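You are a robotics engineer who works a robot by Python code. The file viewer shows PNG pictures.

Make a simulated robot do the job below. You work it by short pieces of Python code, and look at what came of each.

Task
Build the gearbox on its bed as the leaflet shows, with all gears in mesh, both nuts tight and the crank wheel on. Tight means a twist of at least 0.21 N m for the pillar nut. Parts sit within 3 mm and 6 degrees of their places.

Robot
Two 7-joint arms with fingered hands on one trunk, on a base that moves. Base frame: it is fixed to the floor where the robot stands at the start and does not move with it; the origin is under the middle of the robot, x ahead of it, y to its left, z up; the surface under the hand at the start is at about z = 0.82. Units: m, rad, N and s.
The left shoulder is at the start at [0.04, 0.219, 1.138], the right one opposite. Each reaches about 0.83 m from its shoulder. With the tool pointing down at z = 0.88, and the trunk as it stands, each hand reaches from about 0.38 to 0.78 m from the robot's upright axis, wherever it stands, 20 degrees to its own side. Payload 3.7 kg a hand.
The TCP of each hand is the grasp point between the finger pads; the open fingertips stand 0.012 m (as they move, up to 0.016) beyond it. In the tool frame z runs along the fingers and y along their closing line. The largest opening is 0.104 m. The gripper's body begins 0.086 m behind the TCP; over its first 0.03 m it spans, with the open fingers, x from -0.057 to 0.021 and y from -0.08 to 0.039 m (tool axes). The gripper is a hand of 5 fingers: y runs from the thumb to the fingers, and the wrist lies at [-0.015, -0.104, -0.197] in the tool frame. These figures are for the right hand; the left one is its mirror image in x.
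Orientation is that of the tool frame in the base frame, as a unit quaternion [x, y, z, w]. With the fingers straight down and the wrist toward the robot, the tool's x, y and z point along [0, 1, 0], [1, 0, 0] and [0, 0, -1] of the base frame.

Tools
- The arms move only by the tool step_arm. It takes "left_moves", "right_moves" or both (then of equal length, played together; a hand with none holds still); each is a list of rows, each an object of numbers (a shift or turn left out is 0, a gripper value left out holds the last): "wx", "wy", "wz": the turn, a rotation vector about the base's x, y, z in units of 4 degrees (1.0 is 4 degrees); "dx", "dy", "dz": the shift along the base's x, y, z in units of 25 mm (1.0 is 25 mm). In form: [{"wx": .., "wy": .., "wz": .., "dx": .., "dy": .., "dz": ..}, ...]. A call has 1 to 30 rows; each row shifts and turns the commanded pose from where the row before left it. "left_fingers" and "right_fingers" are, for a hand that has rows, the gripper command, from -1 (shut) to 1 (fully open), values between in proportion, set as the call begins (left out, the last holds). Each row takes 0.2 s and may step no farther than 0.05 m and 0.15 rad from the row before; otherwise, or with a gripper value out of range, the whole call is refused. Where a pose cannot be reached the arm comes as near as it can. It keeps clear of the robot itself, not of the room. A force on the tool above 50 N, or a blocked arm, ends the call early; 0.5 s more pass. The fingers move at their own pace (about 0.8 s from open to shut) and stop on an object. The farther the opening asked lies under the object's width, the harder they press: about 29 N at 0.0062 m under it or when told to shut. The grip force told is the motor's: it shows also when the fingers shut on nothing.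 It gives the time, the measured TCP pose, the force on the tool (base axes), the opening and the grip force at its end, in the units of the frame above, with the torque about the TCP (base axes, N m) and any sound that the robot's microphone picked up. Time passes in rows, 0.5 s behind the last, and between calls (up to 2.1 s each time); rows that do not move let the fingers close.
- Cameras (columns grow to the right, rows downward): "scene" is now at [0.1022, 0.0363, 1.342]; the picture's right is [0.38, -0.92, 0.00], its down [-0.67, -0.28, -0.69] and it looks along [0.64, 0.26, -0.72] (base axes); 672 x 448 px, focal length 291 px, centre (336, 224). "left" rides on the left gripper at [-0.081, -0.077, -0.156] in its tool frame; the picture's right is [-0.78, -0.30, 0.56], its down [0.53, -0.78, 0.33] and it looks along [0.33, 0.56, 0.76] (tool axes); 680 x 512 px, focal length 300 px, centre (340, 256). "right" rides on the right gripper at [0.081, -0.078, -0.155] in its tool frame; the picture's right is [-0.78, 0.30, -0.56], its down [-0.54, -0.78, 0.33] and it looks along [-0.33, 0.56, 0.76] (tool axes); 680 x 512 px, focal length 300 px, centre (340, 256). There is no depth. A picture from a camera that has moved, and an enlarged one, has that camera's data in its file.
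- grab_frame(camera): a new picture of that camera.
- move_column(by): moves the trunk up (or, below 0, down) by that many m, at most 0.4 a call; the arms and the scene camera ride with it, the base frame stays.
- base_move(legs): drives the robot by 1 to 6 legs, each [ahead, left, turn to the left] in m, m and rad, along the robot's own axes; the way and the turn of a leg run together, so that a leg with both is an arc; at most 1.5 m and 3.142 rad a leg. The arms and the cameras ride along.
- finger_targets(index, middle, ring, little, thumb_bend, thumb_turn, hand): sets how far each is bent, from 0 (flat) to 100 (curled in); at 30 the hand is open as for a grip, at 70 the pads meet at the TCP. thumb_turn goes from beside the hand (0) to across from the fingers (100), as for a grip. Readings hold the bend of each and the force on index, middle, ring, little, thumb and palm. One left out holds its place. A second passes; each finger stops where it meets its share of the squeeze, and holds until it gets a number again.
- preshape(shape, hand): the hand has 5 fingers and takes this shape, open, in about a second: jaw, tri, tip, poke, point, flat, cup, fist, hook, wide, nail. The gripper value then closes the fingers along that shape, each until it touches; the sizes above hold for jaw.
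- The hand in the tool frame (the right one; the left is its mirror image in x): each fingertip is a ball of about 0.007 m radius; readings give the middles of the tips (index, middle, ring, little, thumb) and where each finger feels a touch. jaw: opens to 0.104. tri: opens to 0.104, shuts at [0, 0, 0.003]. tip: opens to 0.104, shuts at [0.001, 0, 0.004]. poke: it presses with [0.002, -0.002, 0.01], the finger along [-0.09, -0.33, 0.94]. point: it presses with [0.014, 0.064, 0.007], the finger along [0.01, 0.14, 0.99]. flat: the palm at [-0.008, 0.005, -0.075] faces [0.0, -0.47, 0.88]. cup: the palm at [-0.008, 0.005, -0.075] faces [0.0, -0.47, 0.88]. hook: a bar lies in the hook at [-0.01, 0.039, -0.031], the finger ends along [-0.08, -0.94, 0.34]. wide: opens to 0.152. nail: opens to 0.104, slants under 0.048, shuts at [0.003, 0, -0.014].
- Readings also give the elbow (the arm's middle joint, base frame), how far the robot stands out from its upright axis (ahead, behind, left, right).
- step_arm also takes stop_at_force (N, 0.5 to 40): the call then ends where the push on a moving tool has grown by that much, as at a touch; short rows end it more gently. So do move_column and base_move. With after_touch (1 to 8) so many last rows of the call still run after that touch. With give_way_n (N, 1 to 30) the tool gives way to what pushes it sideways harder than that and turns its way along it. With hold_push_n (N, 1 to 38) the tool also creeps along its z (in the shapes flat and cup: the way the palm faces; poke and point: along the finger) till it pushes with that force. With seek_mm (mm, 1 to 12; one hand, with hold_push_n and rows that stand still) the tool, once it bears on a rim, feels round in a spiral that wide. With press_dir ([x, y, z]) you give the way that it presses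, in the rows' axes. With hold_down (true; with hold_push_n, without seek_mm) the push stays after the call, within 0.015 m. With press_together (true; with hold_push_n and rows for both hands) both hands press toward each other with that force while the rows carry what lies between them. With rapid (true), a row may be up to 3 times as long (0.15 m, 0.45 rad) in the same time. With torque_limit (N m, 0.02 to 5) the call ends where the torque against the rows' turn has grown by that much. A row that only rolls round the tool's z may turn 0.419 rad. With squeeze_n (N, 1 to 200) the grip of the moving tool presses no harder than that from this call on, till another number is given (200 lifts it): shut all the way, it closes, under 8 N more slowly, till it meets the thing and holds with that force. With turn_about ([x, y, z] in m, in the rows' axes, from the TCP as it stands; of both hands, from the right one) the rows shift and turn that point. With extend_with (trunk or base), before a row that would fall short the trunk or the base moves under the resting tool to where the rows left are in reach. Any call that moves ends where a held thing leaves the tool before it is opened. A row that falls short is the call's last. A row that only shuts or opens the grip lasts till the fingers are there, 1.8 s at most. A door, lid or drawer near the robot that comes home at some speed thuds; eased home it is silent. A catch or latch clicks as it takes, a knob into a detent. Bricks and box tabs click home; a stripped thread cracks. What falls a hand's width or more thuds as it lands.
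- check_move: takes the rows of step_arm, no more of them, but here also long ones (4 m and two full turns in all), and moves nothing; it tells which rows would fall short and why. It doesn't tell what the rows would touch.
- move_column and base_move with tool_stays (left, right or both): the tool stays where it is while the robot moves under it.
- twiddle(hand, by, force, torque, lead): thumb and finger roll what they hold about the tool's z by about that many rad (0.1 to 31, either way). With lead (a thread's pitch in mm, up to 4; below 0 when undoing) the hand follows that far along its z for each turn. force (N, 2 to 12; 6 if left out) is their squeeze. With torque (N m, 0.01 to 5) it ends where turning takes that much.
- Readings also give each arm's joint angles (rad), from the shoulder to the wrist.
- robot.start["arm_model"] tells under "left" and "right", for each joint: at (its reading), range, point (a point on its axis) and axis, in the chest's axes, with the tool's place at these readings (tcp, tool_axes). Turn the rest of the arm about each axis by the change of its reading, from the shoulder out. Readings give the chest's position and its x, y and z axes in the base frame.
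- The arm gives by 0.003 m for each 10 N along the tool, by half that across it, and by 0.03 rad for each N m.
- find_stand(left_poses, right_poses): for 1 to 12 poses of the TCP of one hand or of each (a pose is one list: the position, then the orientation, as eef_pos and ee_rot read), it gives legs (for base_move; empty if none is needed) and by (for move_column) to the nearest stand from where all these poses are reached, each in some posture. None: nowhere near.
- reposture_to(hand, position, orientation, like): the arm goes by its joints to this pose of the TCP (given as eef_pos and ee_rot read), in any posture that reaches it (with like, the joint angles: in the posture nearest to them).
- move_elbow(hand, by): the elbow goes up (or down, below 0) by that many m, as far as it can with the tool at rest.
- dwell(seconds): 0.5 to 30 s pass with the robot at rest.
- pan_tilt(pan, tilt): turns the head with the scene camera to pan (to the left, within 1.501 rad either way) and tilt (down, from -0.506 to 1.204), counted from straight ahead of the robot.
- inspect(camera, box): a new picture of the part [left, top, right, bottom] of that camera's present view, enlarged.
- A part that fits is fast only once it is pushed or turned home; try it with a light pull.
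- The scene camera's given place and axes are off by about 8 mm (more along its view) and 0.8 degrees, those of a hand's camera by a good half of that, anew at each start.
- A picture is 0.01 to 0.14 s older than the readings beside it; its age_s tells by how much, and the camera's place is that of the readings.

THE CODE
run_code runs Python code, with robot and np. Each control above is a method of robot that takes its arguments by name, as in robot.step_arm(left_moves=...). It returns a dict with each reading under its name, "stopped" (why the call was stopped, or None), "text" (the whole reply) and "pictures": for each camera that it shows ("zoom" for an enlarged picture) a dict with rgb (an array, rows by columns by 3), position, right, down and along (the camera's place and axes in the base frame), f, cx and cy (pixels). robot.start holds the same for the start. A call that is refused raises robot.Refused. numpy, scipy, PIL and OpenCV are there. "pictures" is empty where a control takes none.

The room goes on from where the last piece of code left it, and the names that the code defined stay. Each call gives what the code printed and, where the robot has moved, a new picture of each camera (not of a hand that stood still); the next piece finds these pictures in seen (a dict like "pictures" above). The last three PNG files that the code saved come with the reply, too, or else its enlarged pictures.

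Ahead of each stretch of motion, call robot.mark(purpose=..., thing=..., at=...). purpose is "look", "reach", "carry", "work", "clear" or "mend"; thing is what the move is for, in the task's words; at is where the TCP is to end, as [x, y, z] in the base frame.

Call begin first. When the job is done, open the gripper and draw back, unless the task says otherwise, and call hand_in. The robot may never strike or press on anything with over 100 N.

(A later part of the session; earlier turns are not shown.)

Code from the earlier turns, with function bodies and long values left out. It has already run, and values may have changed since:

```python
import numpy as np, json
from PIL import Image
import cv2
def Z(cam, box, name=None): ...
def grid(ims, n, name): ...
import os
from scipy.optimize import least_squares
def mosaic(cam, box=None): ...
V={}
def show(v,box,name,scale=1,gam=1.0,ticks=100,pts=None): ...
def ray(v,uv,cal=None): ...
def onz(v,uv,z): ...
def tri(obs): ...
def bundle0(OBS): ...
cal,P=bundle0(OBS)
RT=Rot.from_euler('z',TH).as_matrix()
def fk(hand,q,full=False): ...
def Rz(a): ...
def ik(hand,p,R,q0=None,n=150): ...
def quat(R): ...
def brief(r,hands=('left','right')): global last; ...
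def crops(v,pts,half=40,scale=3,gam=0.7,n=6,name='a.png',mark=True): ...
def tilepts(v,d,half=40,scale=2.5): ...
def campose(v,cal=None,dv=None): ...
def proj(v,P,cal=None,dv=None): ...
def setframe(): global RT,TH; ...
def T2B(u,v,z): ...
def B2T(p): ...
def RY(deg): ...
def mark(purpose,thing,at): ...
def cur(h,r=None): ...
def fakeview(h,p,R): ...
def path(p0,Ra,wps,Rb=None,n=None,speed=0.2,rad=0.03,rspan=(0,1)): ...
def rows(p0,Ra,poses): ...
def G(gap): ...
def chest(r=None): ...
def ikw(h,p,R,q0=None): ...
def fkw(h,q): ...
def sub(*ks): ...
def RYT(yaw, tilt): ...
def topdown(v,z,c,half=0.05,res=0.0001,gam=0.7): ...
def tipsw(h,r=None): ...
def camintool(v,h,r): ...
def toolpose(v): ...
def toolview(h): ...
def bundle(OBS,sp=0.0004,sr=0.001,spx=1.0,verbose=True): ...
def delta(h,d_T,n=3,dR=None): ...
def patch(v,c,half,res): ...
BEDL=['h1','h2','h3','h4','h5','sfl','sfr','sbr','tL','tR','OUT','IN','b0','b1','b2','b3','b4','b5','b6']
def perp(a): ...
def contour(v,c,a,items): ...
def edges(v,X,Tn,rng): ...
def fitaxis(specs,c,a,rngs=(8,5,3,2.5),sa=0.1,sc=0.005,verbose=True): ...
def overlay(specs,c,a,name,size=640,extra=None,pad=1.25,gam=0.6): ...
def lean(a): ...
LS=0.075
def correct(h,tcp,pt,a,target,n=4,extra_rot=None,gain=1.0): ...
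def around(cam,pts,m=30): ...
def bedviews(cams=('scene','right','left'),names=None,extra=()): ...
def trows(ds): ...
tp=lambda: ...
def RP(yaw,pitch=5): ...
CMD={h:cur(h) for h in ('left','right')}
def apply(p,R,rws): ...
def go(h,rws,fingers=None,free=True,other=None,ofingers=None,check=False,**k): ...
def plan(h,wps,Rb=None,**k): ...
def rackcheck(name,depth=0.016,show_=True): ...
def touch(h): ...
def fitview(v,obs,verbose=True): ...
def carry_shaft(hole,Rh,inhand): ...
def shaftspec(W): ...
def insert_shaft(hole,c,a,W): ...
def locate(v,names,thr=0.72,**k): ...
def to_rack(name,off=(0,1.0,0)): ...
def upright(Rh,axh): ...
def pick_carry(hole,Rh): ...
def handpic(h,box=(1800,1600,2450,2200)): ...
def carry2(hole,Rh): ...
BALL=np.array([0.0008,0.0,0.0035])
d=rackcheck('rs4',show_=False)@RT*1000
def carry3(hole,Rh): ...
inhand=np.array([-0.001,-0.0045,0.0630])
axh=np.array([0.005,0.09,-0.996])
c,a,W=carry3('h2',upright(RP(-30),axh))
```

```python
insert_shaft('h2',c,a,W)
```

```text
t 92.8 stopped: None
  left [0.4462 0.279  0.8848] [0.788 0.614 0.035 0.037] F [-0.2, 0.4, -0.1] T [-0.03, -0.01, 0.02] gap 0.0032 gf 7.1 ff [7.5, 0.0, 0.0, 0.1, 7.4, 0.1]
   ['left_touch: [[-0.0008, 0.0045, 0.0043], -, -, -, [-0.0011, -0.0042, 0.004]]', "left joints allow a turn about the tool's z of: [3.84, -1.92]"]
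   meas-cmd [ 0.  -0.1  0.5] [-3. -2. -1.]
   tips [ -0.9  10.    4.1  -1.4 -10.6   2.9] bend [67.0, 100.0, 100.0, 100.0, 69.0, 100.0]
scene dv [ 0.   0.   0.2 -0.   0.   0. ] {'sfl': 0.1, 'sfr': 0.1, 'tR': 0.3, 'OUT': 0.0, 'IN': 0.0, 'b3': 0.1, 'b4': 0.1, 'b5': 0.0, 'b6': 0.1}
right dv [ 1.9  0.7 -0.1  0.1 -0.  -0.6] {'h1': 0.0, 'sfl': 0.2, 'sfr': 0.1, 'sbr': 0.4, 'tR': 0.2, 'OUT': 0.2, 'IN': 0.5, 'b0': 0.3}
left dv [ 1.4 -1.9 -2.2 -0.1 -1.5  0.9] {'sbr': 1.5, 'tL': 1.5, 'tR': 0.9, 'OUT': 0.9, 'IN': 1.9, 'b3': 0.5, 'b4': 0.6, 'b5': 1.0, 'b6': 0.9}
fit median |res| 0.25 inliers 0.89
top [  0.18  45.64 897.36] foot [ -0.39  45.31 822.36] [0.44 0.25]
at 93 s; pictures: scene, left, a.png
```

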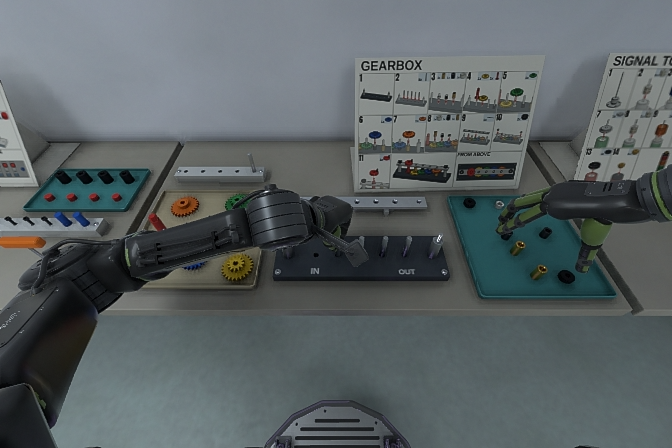

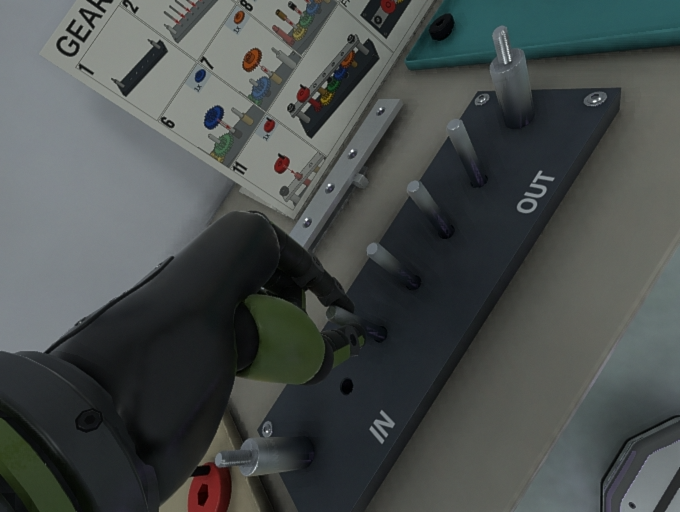

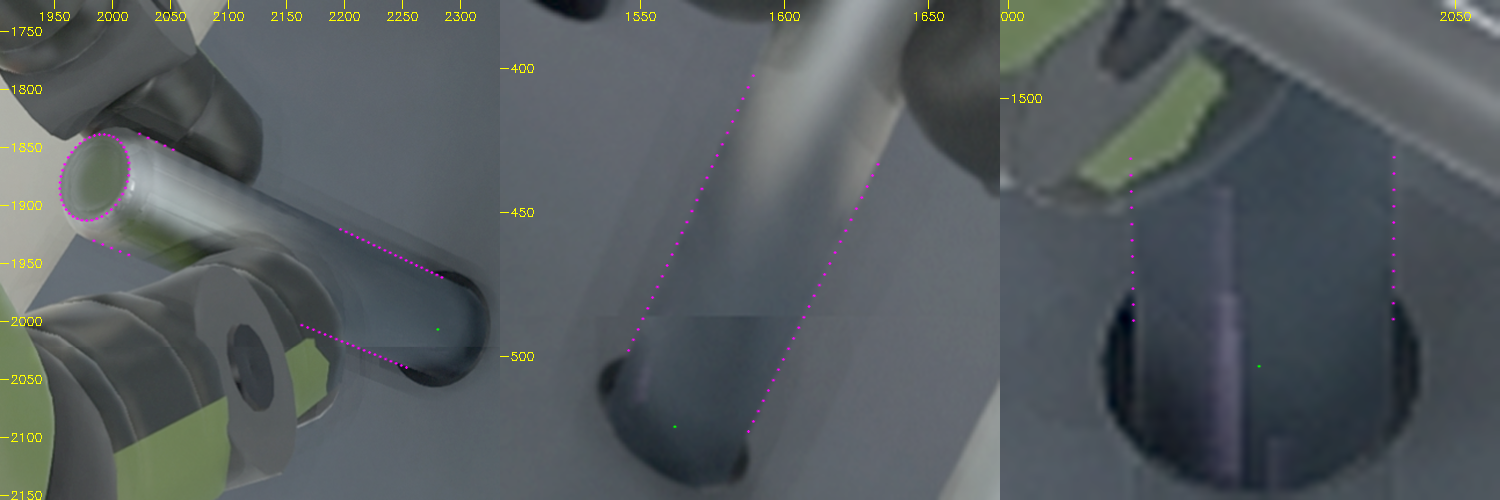

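```python
def rackcheck(name,depth=0.016,show_=True):
    v=mosaic('left',[290,150,680,512])
    locate(v,['rscrew','orange','green','b0','b1','b2','b3'],thr=0.7)
    sp=[(v,[('ring',.0038,0,'all'),('side',.005,-.05,-.003)])]
    c=P[name].copy(); up=np.array([0,0,1.])
    for rng in (20,14,8,4):
        q,nrm,g=edges(v,*contour(v,c,up,sp[0][1]),rng)
        s=least_squares(lambda x:((proj(v,contour(v,c+np.r_[x,0],up,sp[0][1])[0])-q)*nrm).sum(1)/1.5,np.zeros(2),x_scale=1e-3,loss='cauchy'); c=c+np.r_[s.x,0]
    t,R=toolpose(v); gp=c-[0,0,depth]; rel=R.T@(gp-t)
    print('shaft-P',np.round((c-P[name])@RT*1000,1),'rel',np.round(rel*1000,1),'tcp z',t[2],'top px',proj(v,c))
    tw=np.array([t+R@np.array(f) for f in last['left_fingertips']])
    if show_: overlay(sp,c,up,'a.png',extra=[tw[0],tw[4],gp],size=700,pad=1.4)
    return R@(rel-BALL)
BALL=np.array([0.0008,0.0,0.0035])
d=to_rack('rs5',off=(1.0,0.5,1.5))
```

```text
t 98.4 stopped: None
  left [0.6392 0.5619 0.8855] [0.6   0.799 0.035 0.026] F [-0.1, 0.0, 0.1] T [0.0, 0.0, -0.03] gap 0.0238 gf 0.0 ff [0.1, 0.0, 0.0, 0.0, 0.1, 0.1]
   ["left joints allow a turn about the tool's z of: [1.047, -1.222]"]
   meas-cmd [ 2.3 -0.3 -0.9] [0. 0. 3.]
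   tips [  0.6  19.6   4.   -0.8 -19.6   2.8] bend [60.0, 93.0, 95.0, 96.0, 61.0, 100.0]
no landmarks left
shaft-P [-1.4 -0.1  0. ] rel [-0.6 -3.   3.3] tcp z 0.8850143328529685 top px [2003.481  1909.3751]
correction [-2.9787 -1.429  -0.0647]
at 98 s; pictures: scene, left, a.png
```

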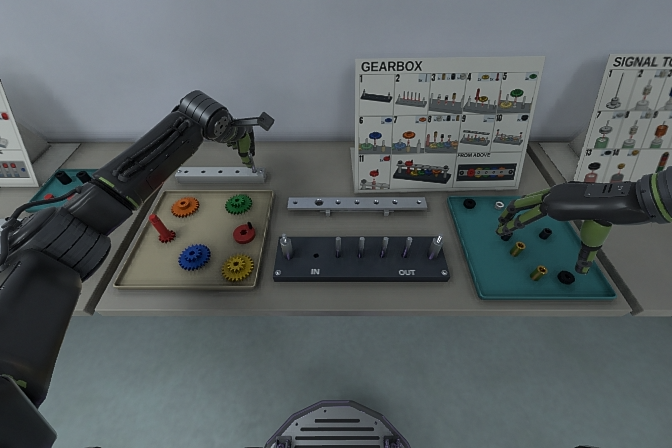

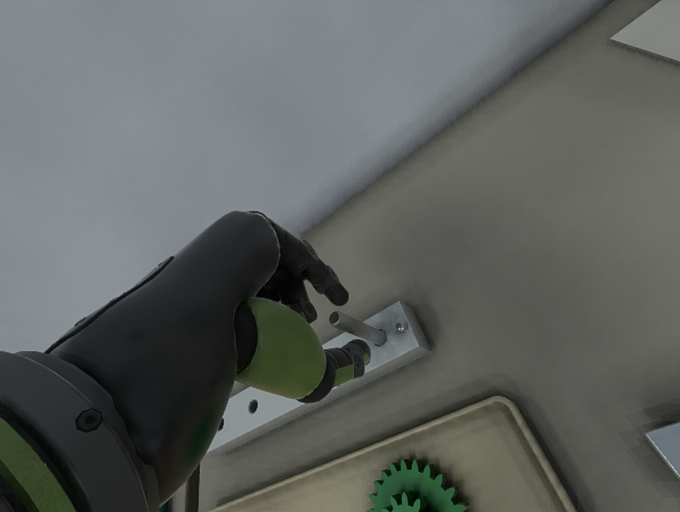

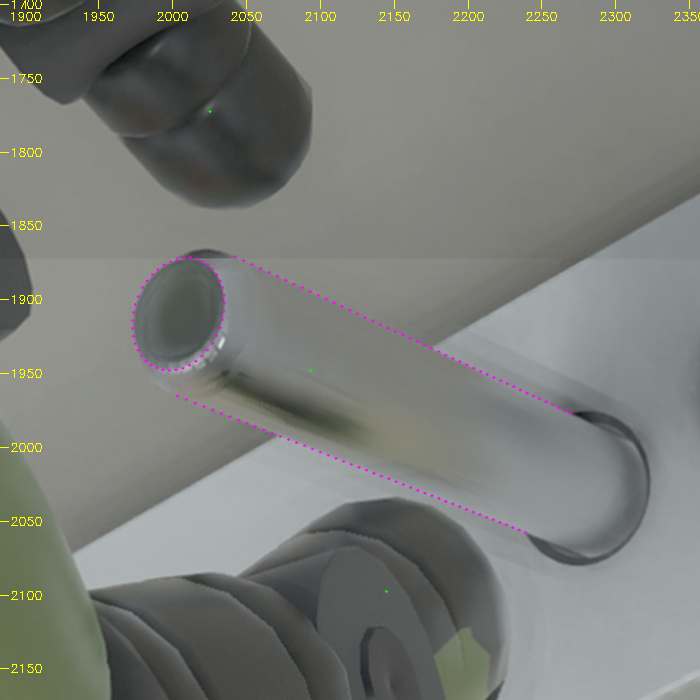

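```python
r=go('left',trows([[-2.6,-1.4,0]]),free=False)
d=rackcheck('rs5',show_=False)@RT*1000; print('correction',d)
if abs(d[1])<0.9 and abs(d[0])<1.5:
    i0=handpic('left')
    r=go('left',[{}],fingers=-1,squeeze_n=7); touch('left')
    grid([i0,handpic('left')],2,'a.png')
```

```text
t 99.0 stopped: None
  left [0.6365 0.5598 0.8861] [0.6   0.798 0.037 0.028] F [-0.3, -0.1, -0.3] T [0.0, 0.02, 0.01] gap 0.0238 gf 0.3 ff [0.1, 0.0, 0.0, 0.0, 0.0, 0.0]
   ["left joints allow a turn about the tool's z of: [1.047, -1.396]"]
   meas-cmd [ 0.8 -0.1  0. ] [-0. -6.  1.]
no landmarks left
shaft-P [0.2 0.6 0. ] rel [ 2.  -0.7  3.8] tcp z 0.8853109319825113 top px [1978.8081 1901.8961]
correction [-0.6468  1.2321 -0.3644]
at 99 s; pictures: scene, left, 932_zoom.png, 933_zoom.png, 934_zoom.png
```

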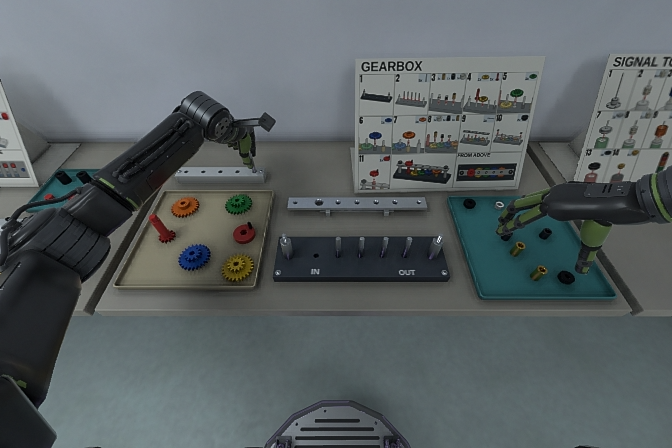

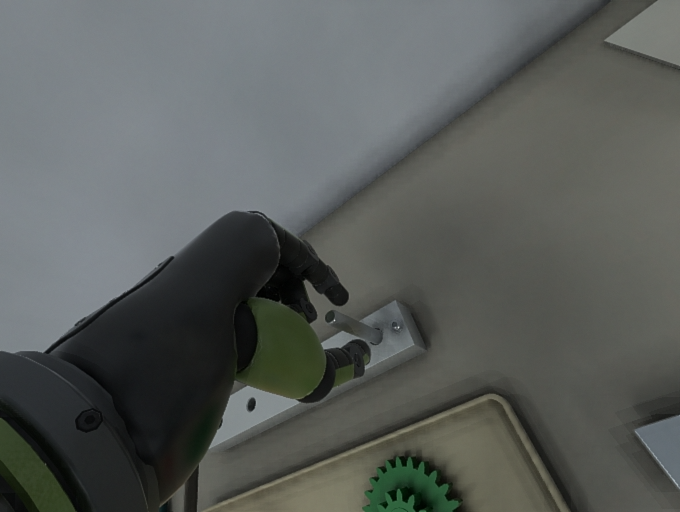

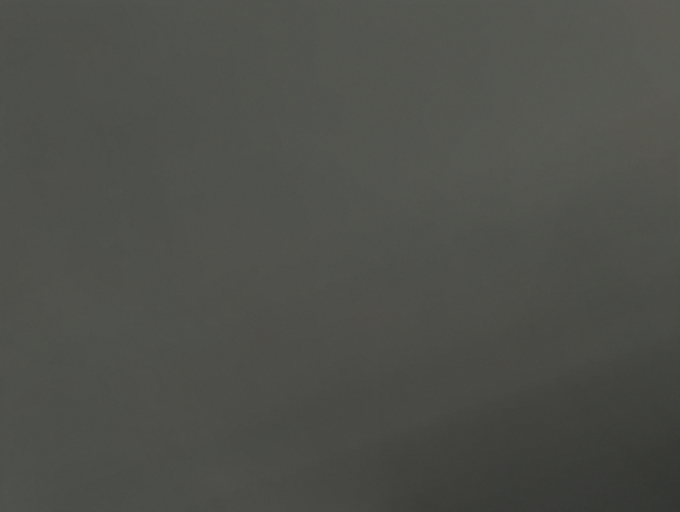

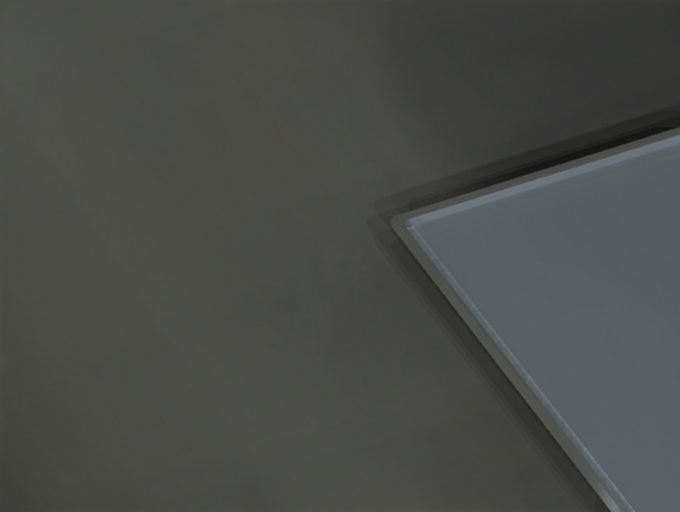

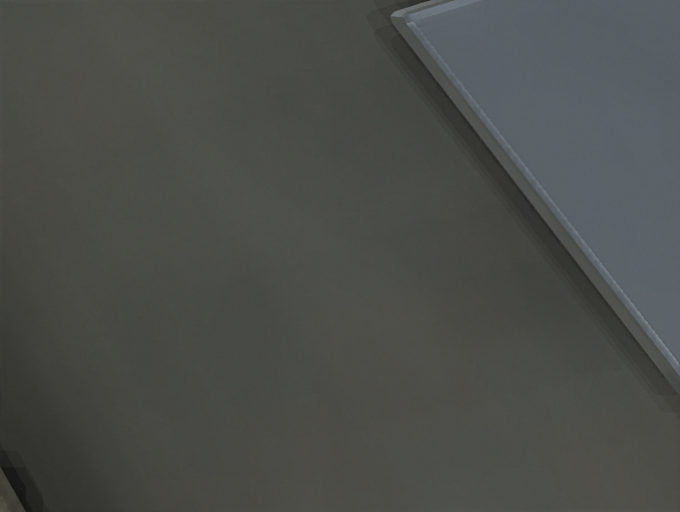

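```python
r=go('left',trows([[-0.2,1.0,0]]),free=False)
d=rackcheck('rs5')@RT*1000; print('correction',d)
if abs(d[1])<0.9 and abs(d[0])<1.5:
    i0=handpic('left')
    r=go('left',[{}],fingers=-1,squeeze_n=7); touch('left')
    grid([i0,handpic('left')],2,'a.png')
```

```text
t 99.4 stopped: None
  left [0.6362 0.5616 0.8866] [0.601 0.798 0.035 0.026] F [0.1, -0.3, -0.3] T [0.0, -0.03, 0.04] gap 0.0238 gf 0.0 ff [0.0, 0.0, 0.0, 0.1, 0.0, 0.1]
   ["left joints allow a turn about the tool's z of: [1.047, -1.396]"]
   meas-cmd [1.2 0.8 0.5] [ 0.  0. -1.]
no landmarks left
shaft-P [ 0.1 -0.1  0. ] rel [-0.2 -0.7  3.2] tcp z 0.8847311040834636 top px [1992.6971 1890.373 ]
correction [-0.6856 -0.9703  0.2176]
at 99 s; pictures: scene, a.png
```

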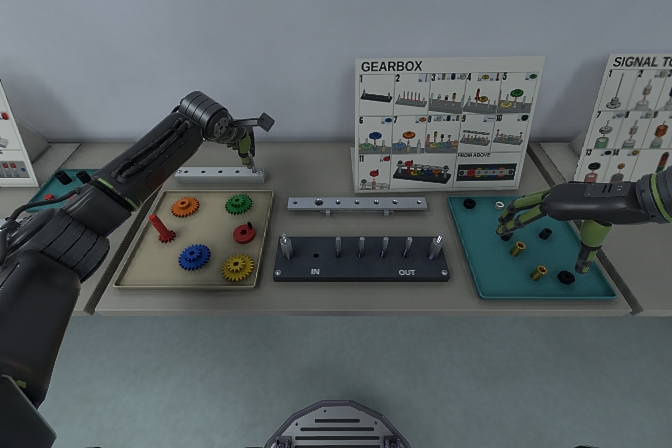

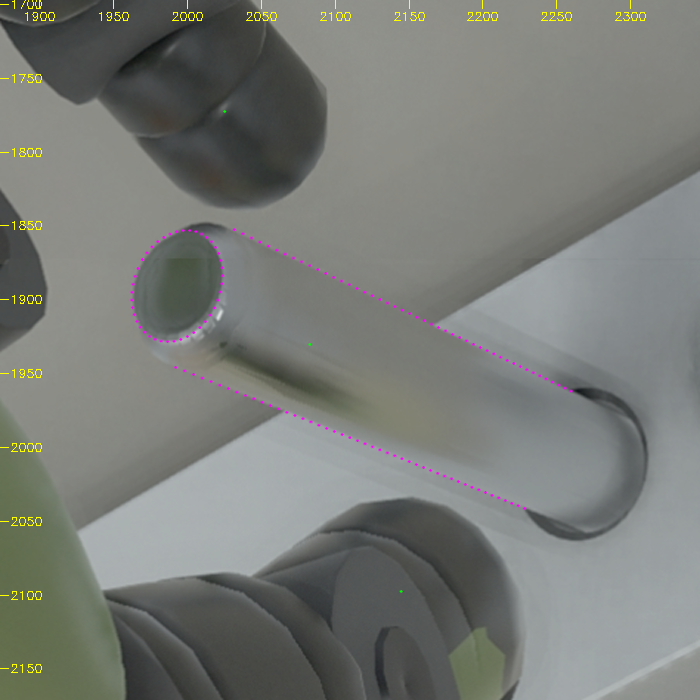

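```python
i0=handpic('left')
r=go('left',[{}],fingers=-1,squeeze_n=7); touch('left')
grid([i0,handpic('left')],2,'a.png')
```

```text
t 100.9 stopped: None
  left [0.6361 0.5617 0.8863] [0.601 0.798 0.035 0.026] F [0.6, -0.1, 0.1] T [0.01, 0.01, -0.01] gap 0.0036 gf 6.8 ff [6.7, 0.1, 0.1, 0.0, 6.9, 0.0]
   ['left_mean force: [-0.28, -0.05, 0.1]', 'left_touch: [[-0.001, 0.0048, 0.0043], -, -, -, [-0.0004, -0.0035, 0.0041]]', 'right_mean force: [-0.13, 0.04, -0.05]', "left joints allow a turn about the tool's z of: [1.047, -1.396]"]
   meas-cmd [1.1 0.9 0.2] [ 0.  0. -1.]
   tips [ -2.8  10.1   4.   -0.3 -10.4   3.3] bend [67.0, 96.0, 98.0, 99.0, 69.0, 100.0]
at 101 s; pictures: scene, left, a.png
```

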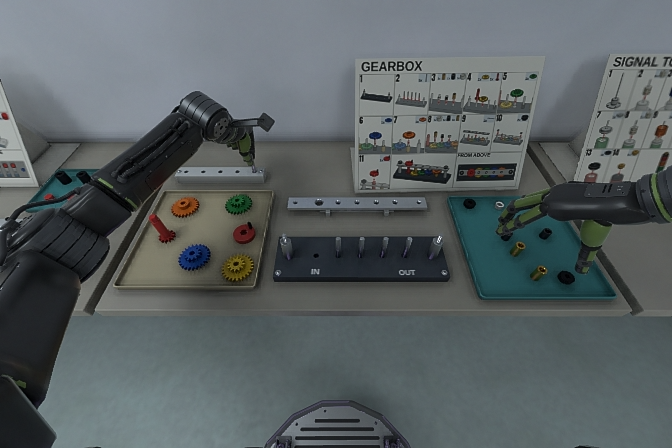

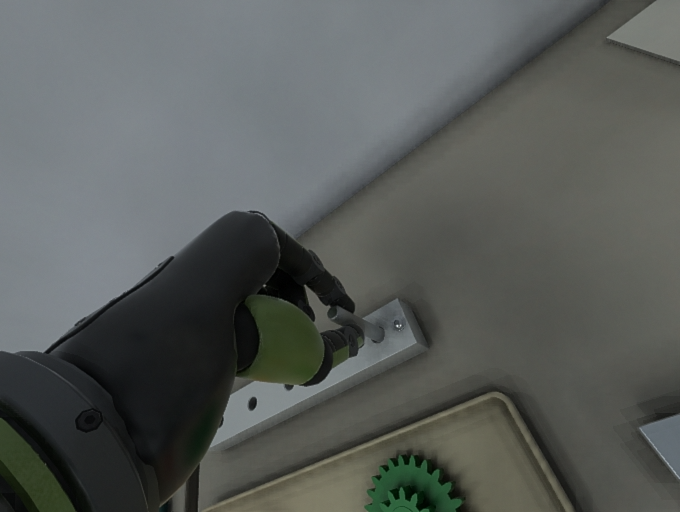

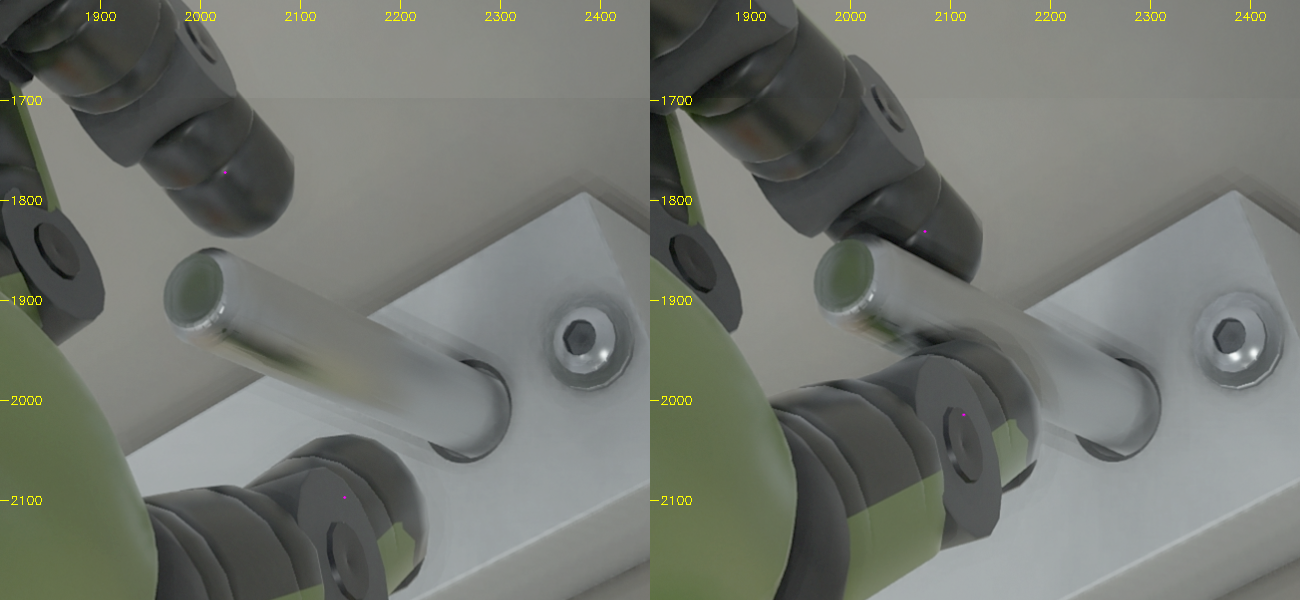

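```python
inhand=np.array([-0.001,-0.0048,0.0635]); axh=np.array([0.003,0.095,-0.995])
c,a,W=carry3('h1',upright(RP(-30),axh))
```

```text
t 106.2 stopped: None
  left [0.4338 0.3244 0.9115] [0.787 0.615 0.032 0.037] F [0.3, 0.8, -0.6] T [0.01, 0.02, -0.02] gap 0.0037 gf 6.8 ff [7.1, 0.0, 0.0, 0.0, 7.0, 0.0]
   ['left_touch: [[-0.001, 0.0053, 0.004], -, -, -, [0.0009, -0.0045, 0.0037]]', "left joints allow a turn about the tool's z of: [3.84, -1.92]"]
   meas-cmd [0.1 0.3 1.2] [ 0. -3.  0.]
   tips [ -1.   10.3   3.2  -0.3 -10.4   3.3] bend [66.0, 100.0, 100.0, 100.0, 68.0, 100.0]
scene dv [ 0.1 -0.   0.3 -0.   0.  -0. ] {'sfl': 0.0, 'sfr': 0.1, 'tL': 0.5, 'tR': 0.2, 'OUT': 0.0, 'IN': 0.1, 'b2': 0.1, 'b3': 0.2, 'b4': 0.2, 'b5': 0.1, 'b6': 0.1}
right dv [ 1.9  0.8 -0.2  0.1 -0.1 -0.6] {'sfl': 0.2, 'sfr': 0.1, 'sbr': 0.3, 'tR': 0.3, 'OUT': 0.2, 'IN': 0.3, 'b0': 0.2}
left dv [ 1.1 -0.7 -1.2 -0.5 -1.2  1. ] {'sfl': 1.4, 'sbr': 1.0, 'tL': 0.7, 'tR': 1.6, 'OUT': 0.7, 'IN': 0.5, 'b2': 0.4, 'b3': 0.9, 'b4': 0.7, 'b5': 0.2, 'b6': 0.8}
fit median |res| 0.52 inliers 0.79
top [  1.22  92.33 922.15] foot [ -0.47  93.93 847.19] [ 1.29 -1.22] hole [  0.13  91.08 837.58]
inhand [ 0.0004 -0.0062  0.0637] [ 0.0017  0.1263 -0.992 ]
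at 106 s; pictures: scene, left, a.png
```

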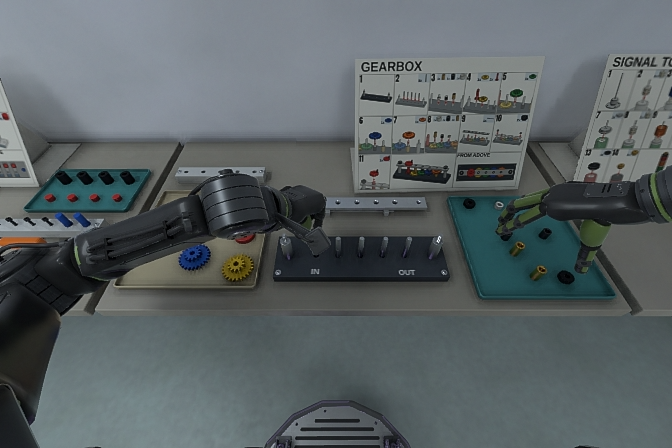

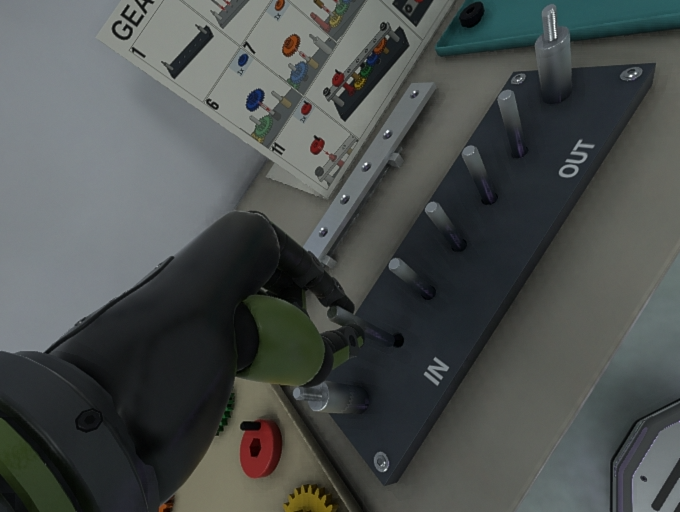

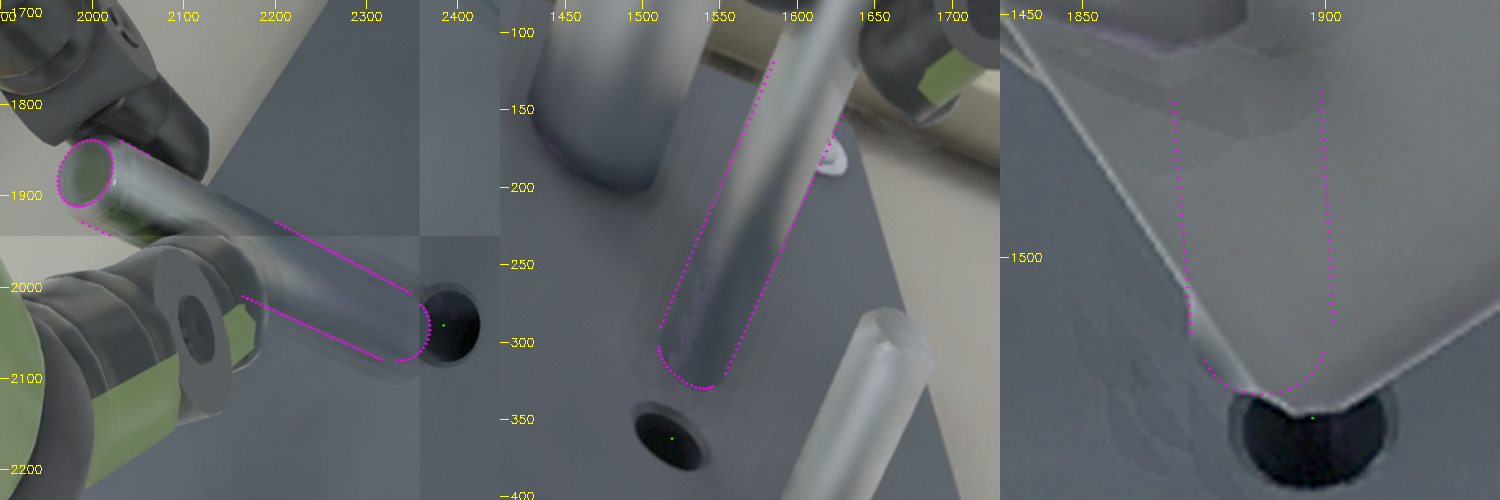

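```python
sp=shaftspec(W)[:2]
c,a=fitaxis(sp,c,a,rngs=(8,5,3,2.5)); print('top',B2T(c),'foot',B2T(c-a*LS),lean(a))
t,R=toolpose(W['left']); print('inhand',R.T@(c-a*LS-t),R.T@a)
overlay(sp,c,a,'a.png',extra=[P['h1']],size=700)
```

```text
fit median |res| 0.29 inliers 0.86
top [  1.18  92.32 922.19] foot [ -0.46  93.92 847.22] [ 1.25 -1.22]
inhand [ 0.0004 -0.0062  0.0637] [ 0.0014  0.1258 -0.9921]
at 106 s; pictures: a.png
```

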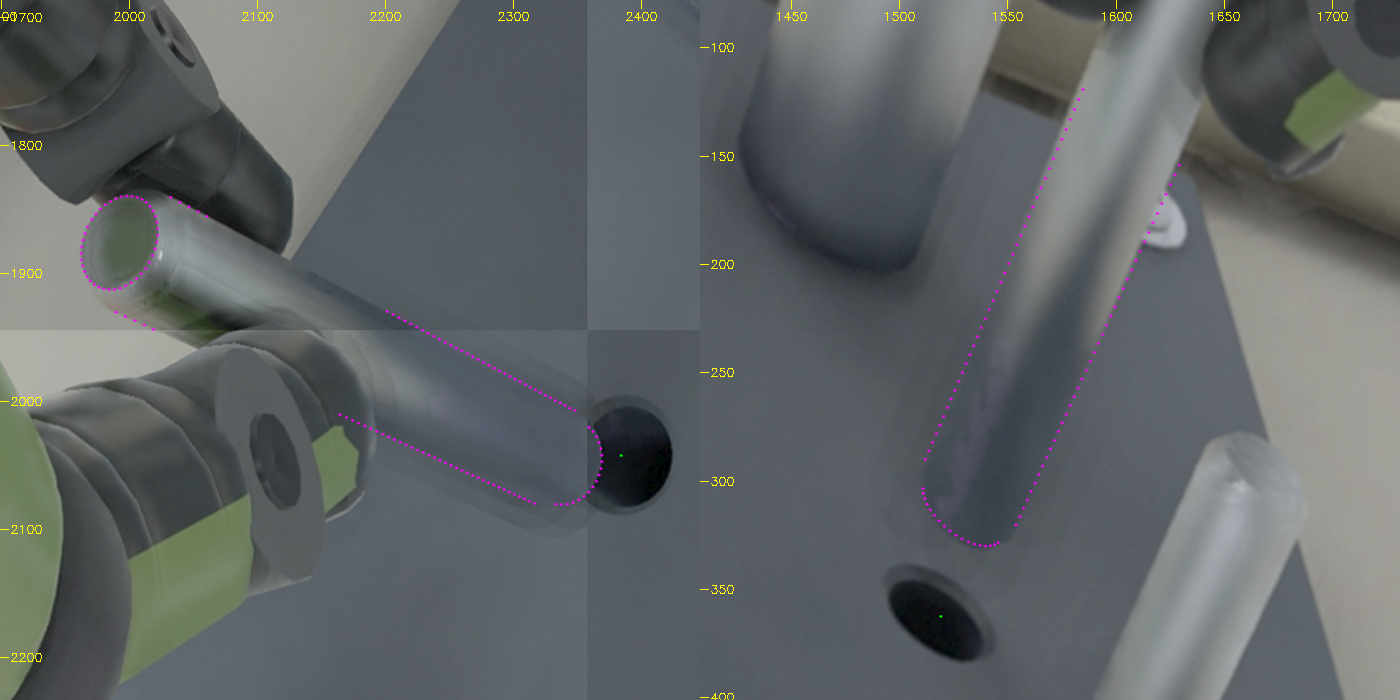

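```python
insert_shaft('h1',c,a,W)
```

```text
t 109.2 stopped: None
  left [0.4343 0.3236 0.8852] [0.786 0.615 0.04  0.049] F [1.0, 0.0, 3.2] T [-0.02, -0.01, -0.01] gap 0.0042 gf 7.2 ff [7.8, 0.1, 0.0, 0.0, 7.8, 0.0]
   ['left_touch: [[-0.0013, 0.0054, 0.0038], -, -, -, [-0.0014, -0.0049, 0.0045]]', "left joints allow a turn about the tool's z of: [3.84, -0.873]"]
   meas-cmd [ 1.2  0.8 -0.1] [ 5. -4.  1.]
   tips [-1.1  9.1  4.3 -1.7 -9.9  3.1] bend [67.0, 100.0, 100.0, 100.0, 69.0, 100.0]
scene dv [ 0.1 -0.   0.2  0.1  0.1 -0. ] {'sfl': 0.1, 'sfr': 0.1, 'tR': 0.1, 'OUT': 0.1, 'IN': 0.3, 'b2': 0.1, 'b3': 0.1, 'b4': 0.1, 'b5': 0.0, 'b6': 0.2}
right dv [ 1.7  0.7 -0.2  0.1 -0.1 -0.6] {'sfl': 0.2, 'sfr': 0.1, 'sbr': 0.3, 'tR': 0.4, 'OUT': 0.2, 'IN': 0.1, 'b0': 0.2}
left dv [ 1.5  0.1 -0.9 -1.1 -0.3  0.7] {'sfl': 0.6, 'sbr': 0.5, 'tL': 3.5, 'OUT': 0.9, 'IN': 1.3, 'b2': 0.2, 'b3': 0.6, 'b4': 0.6, 'b5': 0.3, 'b6': 0.7}
fit median |res| 0.26 inliers 0.84
top [  0.17  91.76 897.58] foot [ -0.4   90.66 822.59] [0.43 0.84]
at 109 s; pictures: scene, left, a.png
```

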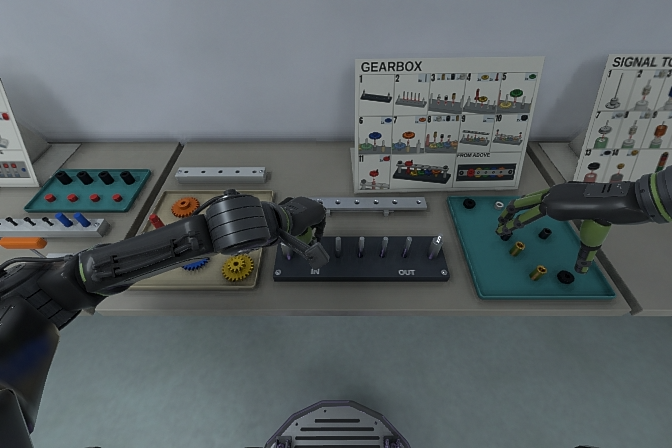

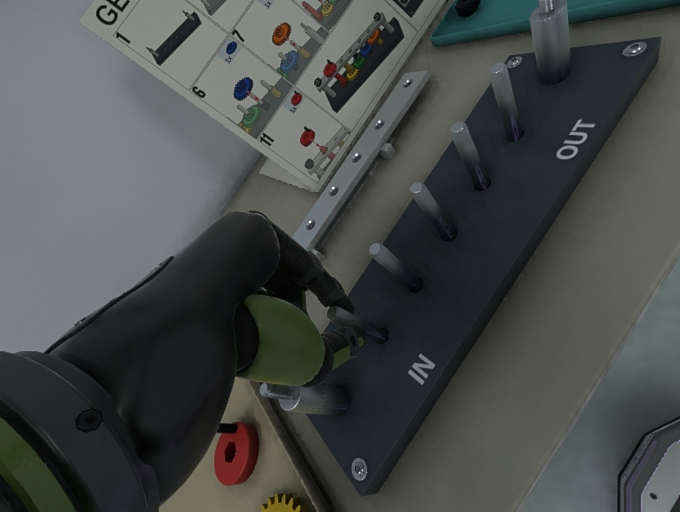

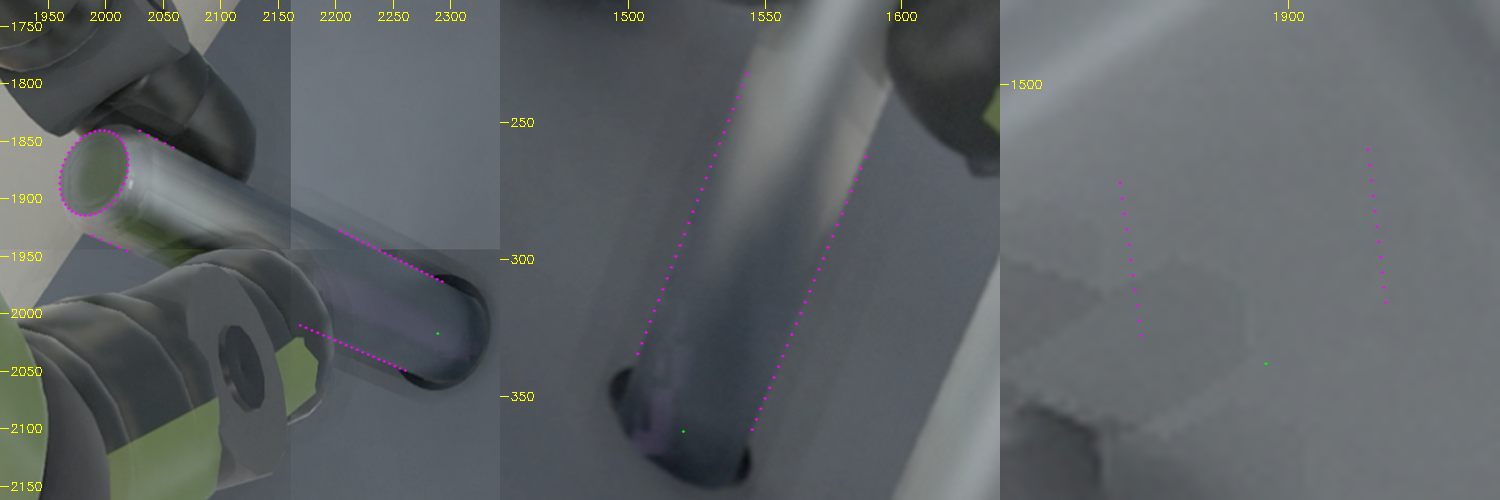

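```python
def fitpart(specfn,views,c,prm,rngs=(8,5,3,2.5),free_c=True):
    up=np.array([0,0,1.]); x=np.r_[np.zeros(3),prm]; x0=x.copy()
    for rng in rngs:
        E=[edges(v,*contour(v,c+x[:3],up,specfn(x[3:])),rng*(1 if v['cam']=='scene' else 1.3)) for v in views]
        def res(x):
            r=[(x-x0)/0.003]
            for v,(q,nrm,g) in zip(views,E): r.append(((proj(v,contour(v,c+x[:3],up,specfn(x[3:]))[0])-q)*nrm).sum(1))
            return np.concatenate(r)
        x=least_squares(res,x,x_scale=1e-3,loss='cauchy').x
    return c+x[:3],x[3:]
def sidepts(r,h): return [('sidef',r,-h+0.001,-0.001)]
_contour=contour
def contour(v,c,a,items):
    X=[];Tn=[]
    for it in items:
        if it[0]=='sidef':
            for s in np.linspace(it[2],it[3],10):
                x,t=_contour(v,c,a,[('side',it[1],s,s)]); X.append(x[::3]); Tn.append(t[::3])
        else:
            x,t=_contour(v,c,a,[it]); X.append(x); Tn.append(t)
    return np.vstack(X),np.vstack(Tn)
spf=lambda p:[('ring',p[0]-0.0002,0,'far'),('sidef',p[0],-p[1]+0.001,-0.001),('ring',p[0]-0.0002,-p[1],'near')]
ims=[]
for n,h0,vs in (('whiteA',.0097,['s1','r0']),('whiteB',.0097,['s1','r2']),('kA',.019,['s1','r0','r1']),('kB',.019,['s1','r0','r2']),('goldA',.029,['s1','r0','r1']),('goldB',.029,['s1','r0','r1'])):
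    c_,p_=fitpart(spf,[V[k] for k in vs],P[n],[0.0085,h0]); print(n,B2T(c_),B2T(P[n]),'r,h',p_*1000,'floor',c_[2]-p_[1])
    overlay([(V[k],spf(p_)) for k in vs[:2]],c_,np.array([0,0,1.]),'t.png',size=300); ims.append(np.array(Image.open('t.png')))
os.remove('t.png'); grid(ims,3,'a.png')
c_=T2B(60,-365,0.83)
def td(v,z,c,half,res):
    im=topdown(v,z,c,half,res); cT=B2T(c); n=im.shape[0]
    for k in range(-600,600,20):
        x=int((half*1000-(k-cT[1]))/(res*1000)); y=int((half*1000-(k-cT[0]))/(res*1000))
        if 0<x<n: cv2.line(im,(x,0),(x,6),(255,255,0),1); cv2.putText(im,str(k),(x-14,18),0,0.35,(255,255,0),1)
        if 0<y<n: cv2.line(im,(0,y),(6,y),(255,255,0),1); cv2.putText(im,str(k),(8,y+4),0,0.35,(255,255,0),1)
    return im
grid([td(V['s1'],0.8315,c_,0.16,0.0004),td(V['r0'],0.8315,c_,0.16,0.0004)],2,'b.png')
```

```text
whiteA [ 152.26 -346.03  829.86] [ 150.36 -344.26  831.75] r,h [9.0014 9.9726] floor 0.8198894436590267
whiteB [ 155.35 -467.09  831.35] [ 154.55 -466.36  831.75] r,h [9.0361 9.7589] floor 0.8215908408372451
kA [  57.49 -327.31  841.19] [  57.27 -326.98  841.18] r,h [ 8.7607 20.1209] floor 0.8210661602765547
kB [  61.23 -413.57  842.03] [  61.48 -413.88  841.19] r,h [ 8.7574 20.0659] floor 0.8219634933186869
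goldA [  16.97 -332.41  851.15] [  16.68 -332.03  851.28] r,h [ 8.8132 30.2464] floor 0.8209069145840242
goldB [ -40.76 -351.44  851.6 ] [ -40.76 -351.23  851.26] r,h [ 8.8044 30.4472] floor 0.8211541431768841
at 109 s; pictures: a.png, b.png
```

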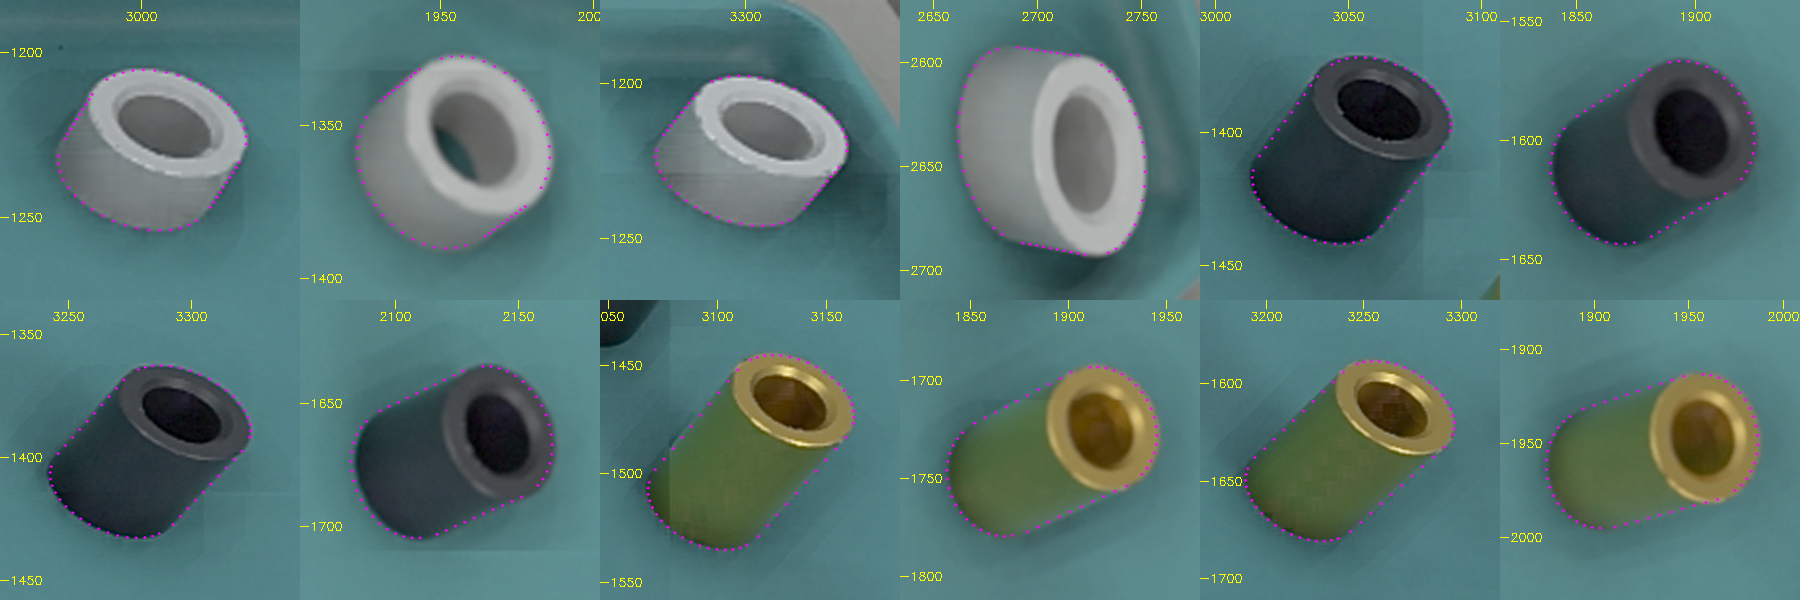

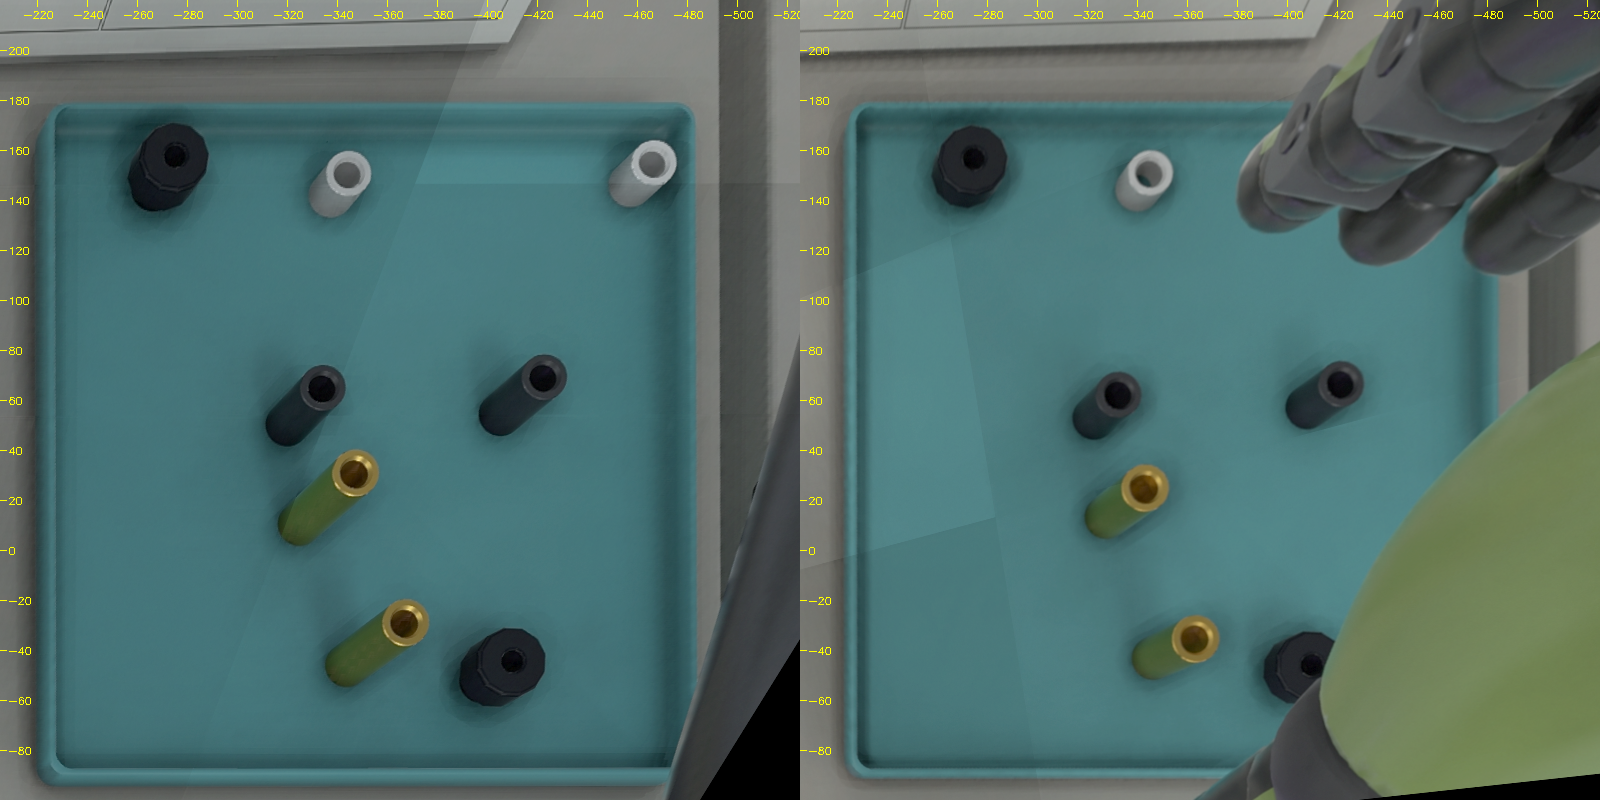

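```python
ZT=0.8213
for n,h in (('whiteA',.01),('whiteB',.01),('kA',.02),('kB',.02),('goldA',.03),('goldB',.03)): print(n,B2T(P[n]),P[n][2]-h)
tgw=np.r_[P['whiteA'][:2],ZT+0.0115]
mark('reach','white spacer',tgw)
r=robot.preshape(shape='tri',hand='right'); brief(r,['right']); print(r['right_fingertips'])
CMD['right']=cur('right')
t,R=CMD['left']
lr=[{},{}]+plan('left',[np.r_[t[:2],0.95],T2B(-50,270,0.97)],RY(-50),n=14,rad=0.04,rspan=(0.2,1))
hovw=tgw-RT[:,0]*0.002+[0,0,0.03]
rr=plan('right',[T2B(125,-340,0.93),hovw],RP(0,2),n=16,rad=0.06,rspan=(0,0.9))
r=go('right',rr,fingers=G(0.028),other=lr,ofingers=G(0.026),check=True); print(r['right_fingertips'],r['right_joint angles'],r['left_joint angles'])
V['r4']=mosaic('right',[0,130,420,512]); v=V['r4']
t,R=toolpose(v); tw=np.array([t+R@np.array(f) for f in last['right_fingertips']])
show(v,[1400,1400,2500,2400],'a.png',gam=0.7,pts=list(proj(v,np.r_[tw[[0,1,4]],[P['whiteA']]])))
crops(v,sub('whiteA','nutA','kA','goldA','b6','sbr','b5'),half=150,scale=1,n=4,name='b.png')
```

```text
whiteA [ 150.36 -344.26  831.75] 0.8217457571989827
whiteB [ 154.55 -466.36  831.75] 0.8217545360795016
kA [  57.27 -326.98  841.18] 0.8211802528855914
kB [  61.48 -413.88  841.19] 0.8211918142388327
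goldA [  16.68 -332.03  851.28] 0.8212776926363019
goldB [ -40.76 -351.23  851.26] 0.8212641439695716
t 110.1 stopped: None
  right [ 0.468  -0.0469  0.9704] [ 0.206  0.978  0.    -0.002] F [0.1, 0.6, 0.3] T [-0.02, 0.02, 0.04] gap 0.1021 gf 0.1 ff [0.1, 0.1, 0.1, 0.0, 0.1, 0.0]
   ['left_touch: [[-0.0016, 0.0047, 0.0042], -, -, -, [-0.0006, -0.0049, 0.0041]]']
[[0.0092, 0.0584, 0.0044], [-0.0092, 0.0591, 0.0037], [-0.0248, -0.0073, -0.0523], [-0.0356, -0.0085, -0.0561], [-0.0004, -0.0591, 0.0014]]
t 114.5 stopped: None
  right [ 0.6993 -0.0537  0.8625] [0.601 0.799 0.012 0.013] F [-0.9, -0.5, -0.9] T [-0.03, 0.02, -0.03] gap 0.0261 gf 0.0 ff [0.1, 0.0, 0.0, 0.0, 0.0, 0.0]
  left [0.3377 0.4809 0.9693] [ 0.883  0.47  -0.001  0.002] F [0.4, 0.2, -0.3] T [0.02, 0.01, -0.01] gap 0.0247 gf 0.1 ff [0.0, 0.0, 0.1, 0.0, 0.0, 0.0]
   ["left joints allow a turn about the tool's z of: [3.316, -2.793]", "right joints allow a turn about the tool's z of: [2.269, -1.396]"]
   meas-cmd [ 2.1  0.3 -0.3] [-6.  0.  1.]
   meas-cmd [ 0.4 -0.3 -0.7] [-4.  1.  1.]
[[0.0081, 0.0205, 0.0033], [-0.0093, 0.0209, 0.0041], [-0.0244, -0.007, -0.055], [-0.0364, -0.0088, -0.0622], [0.0003, -0.0223, 0.0029]] [1.114, 1.107, -1.204, 1.515, 1.061, -0.894, 0.499] [1.007, 1.306, -0.836, 2.243, 1.573, -1.155, 0.009]
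at 114 s; pictures: scene, right, left, a.png, b.png
```

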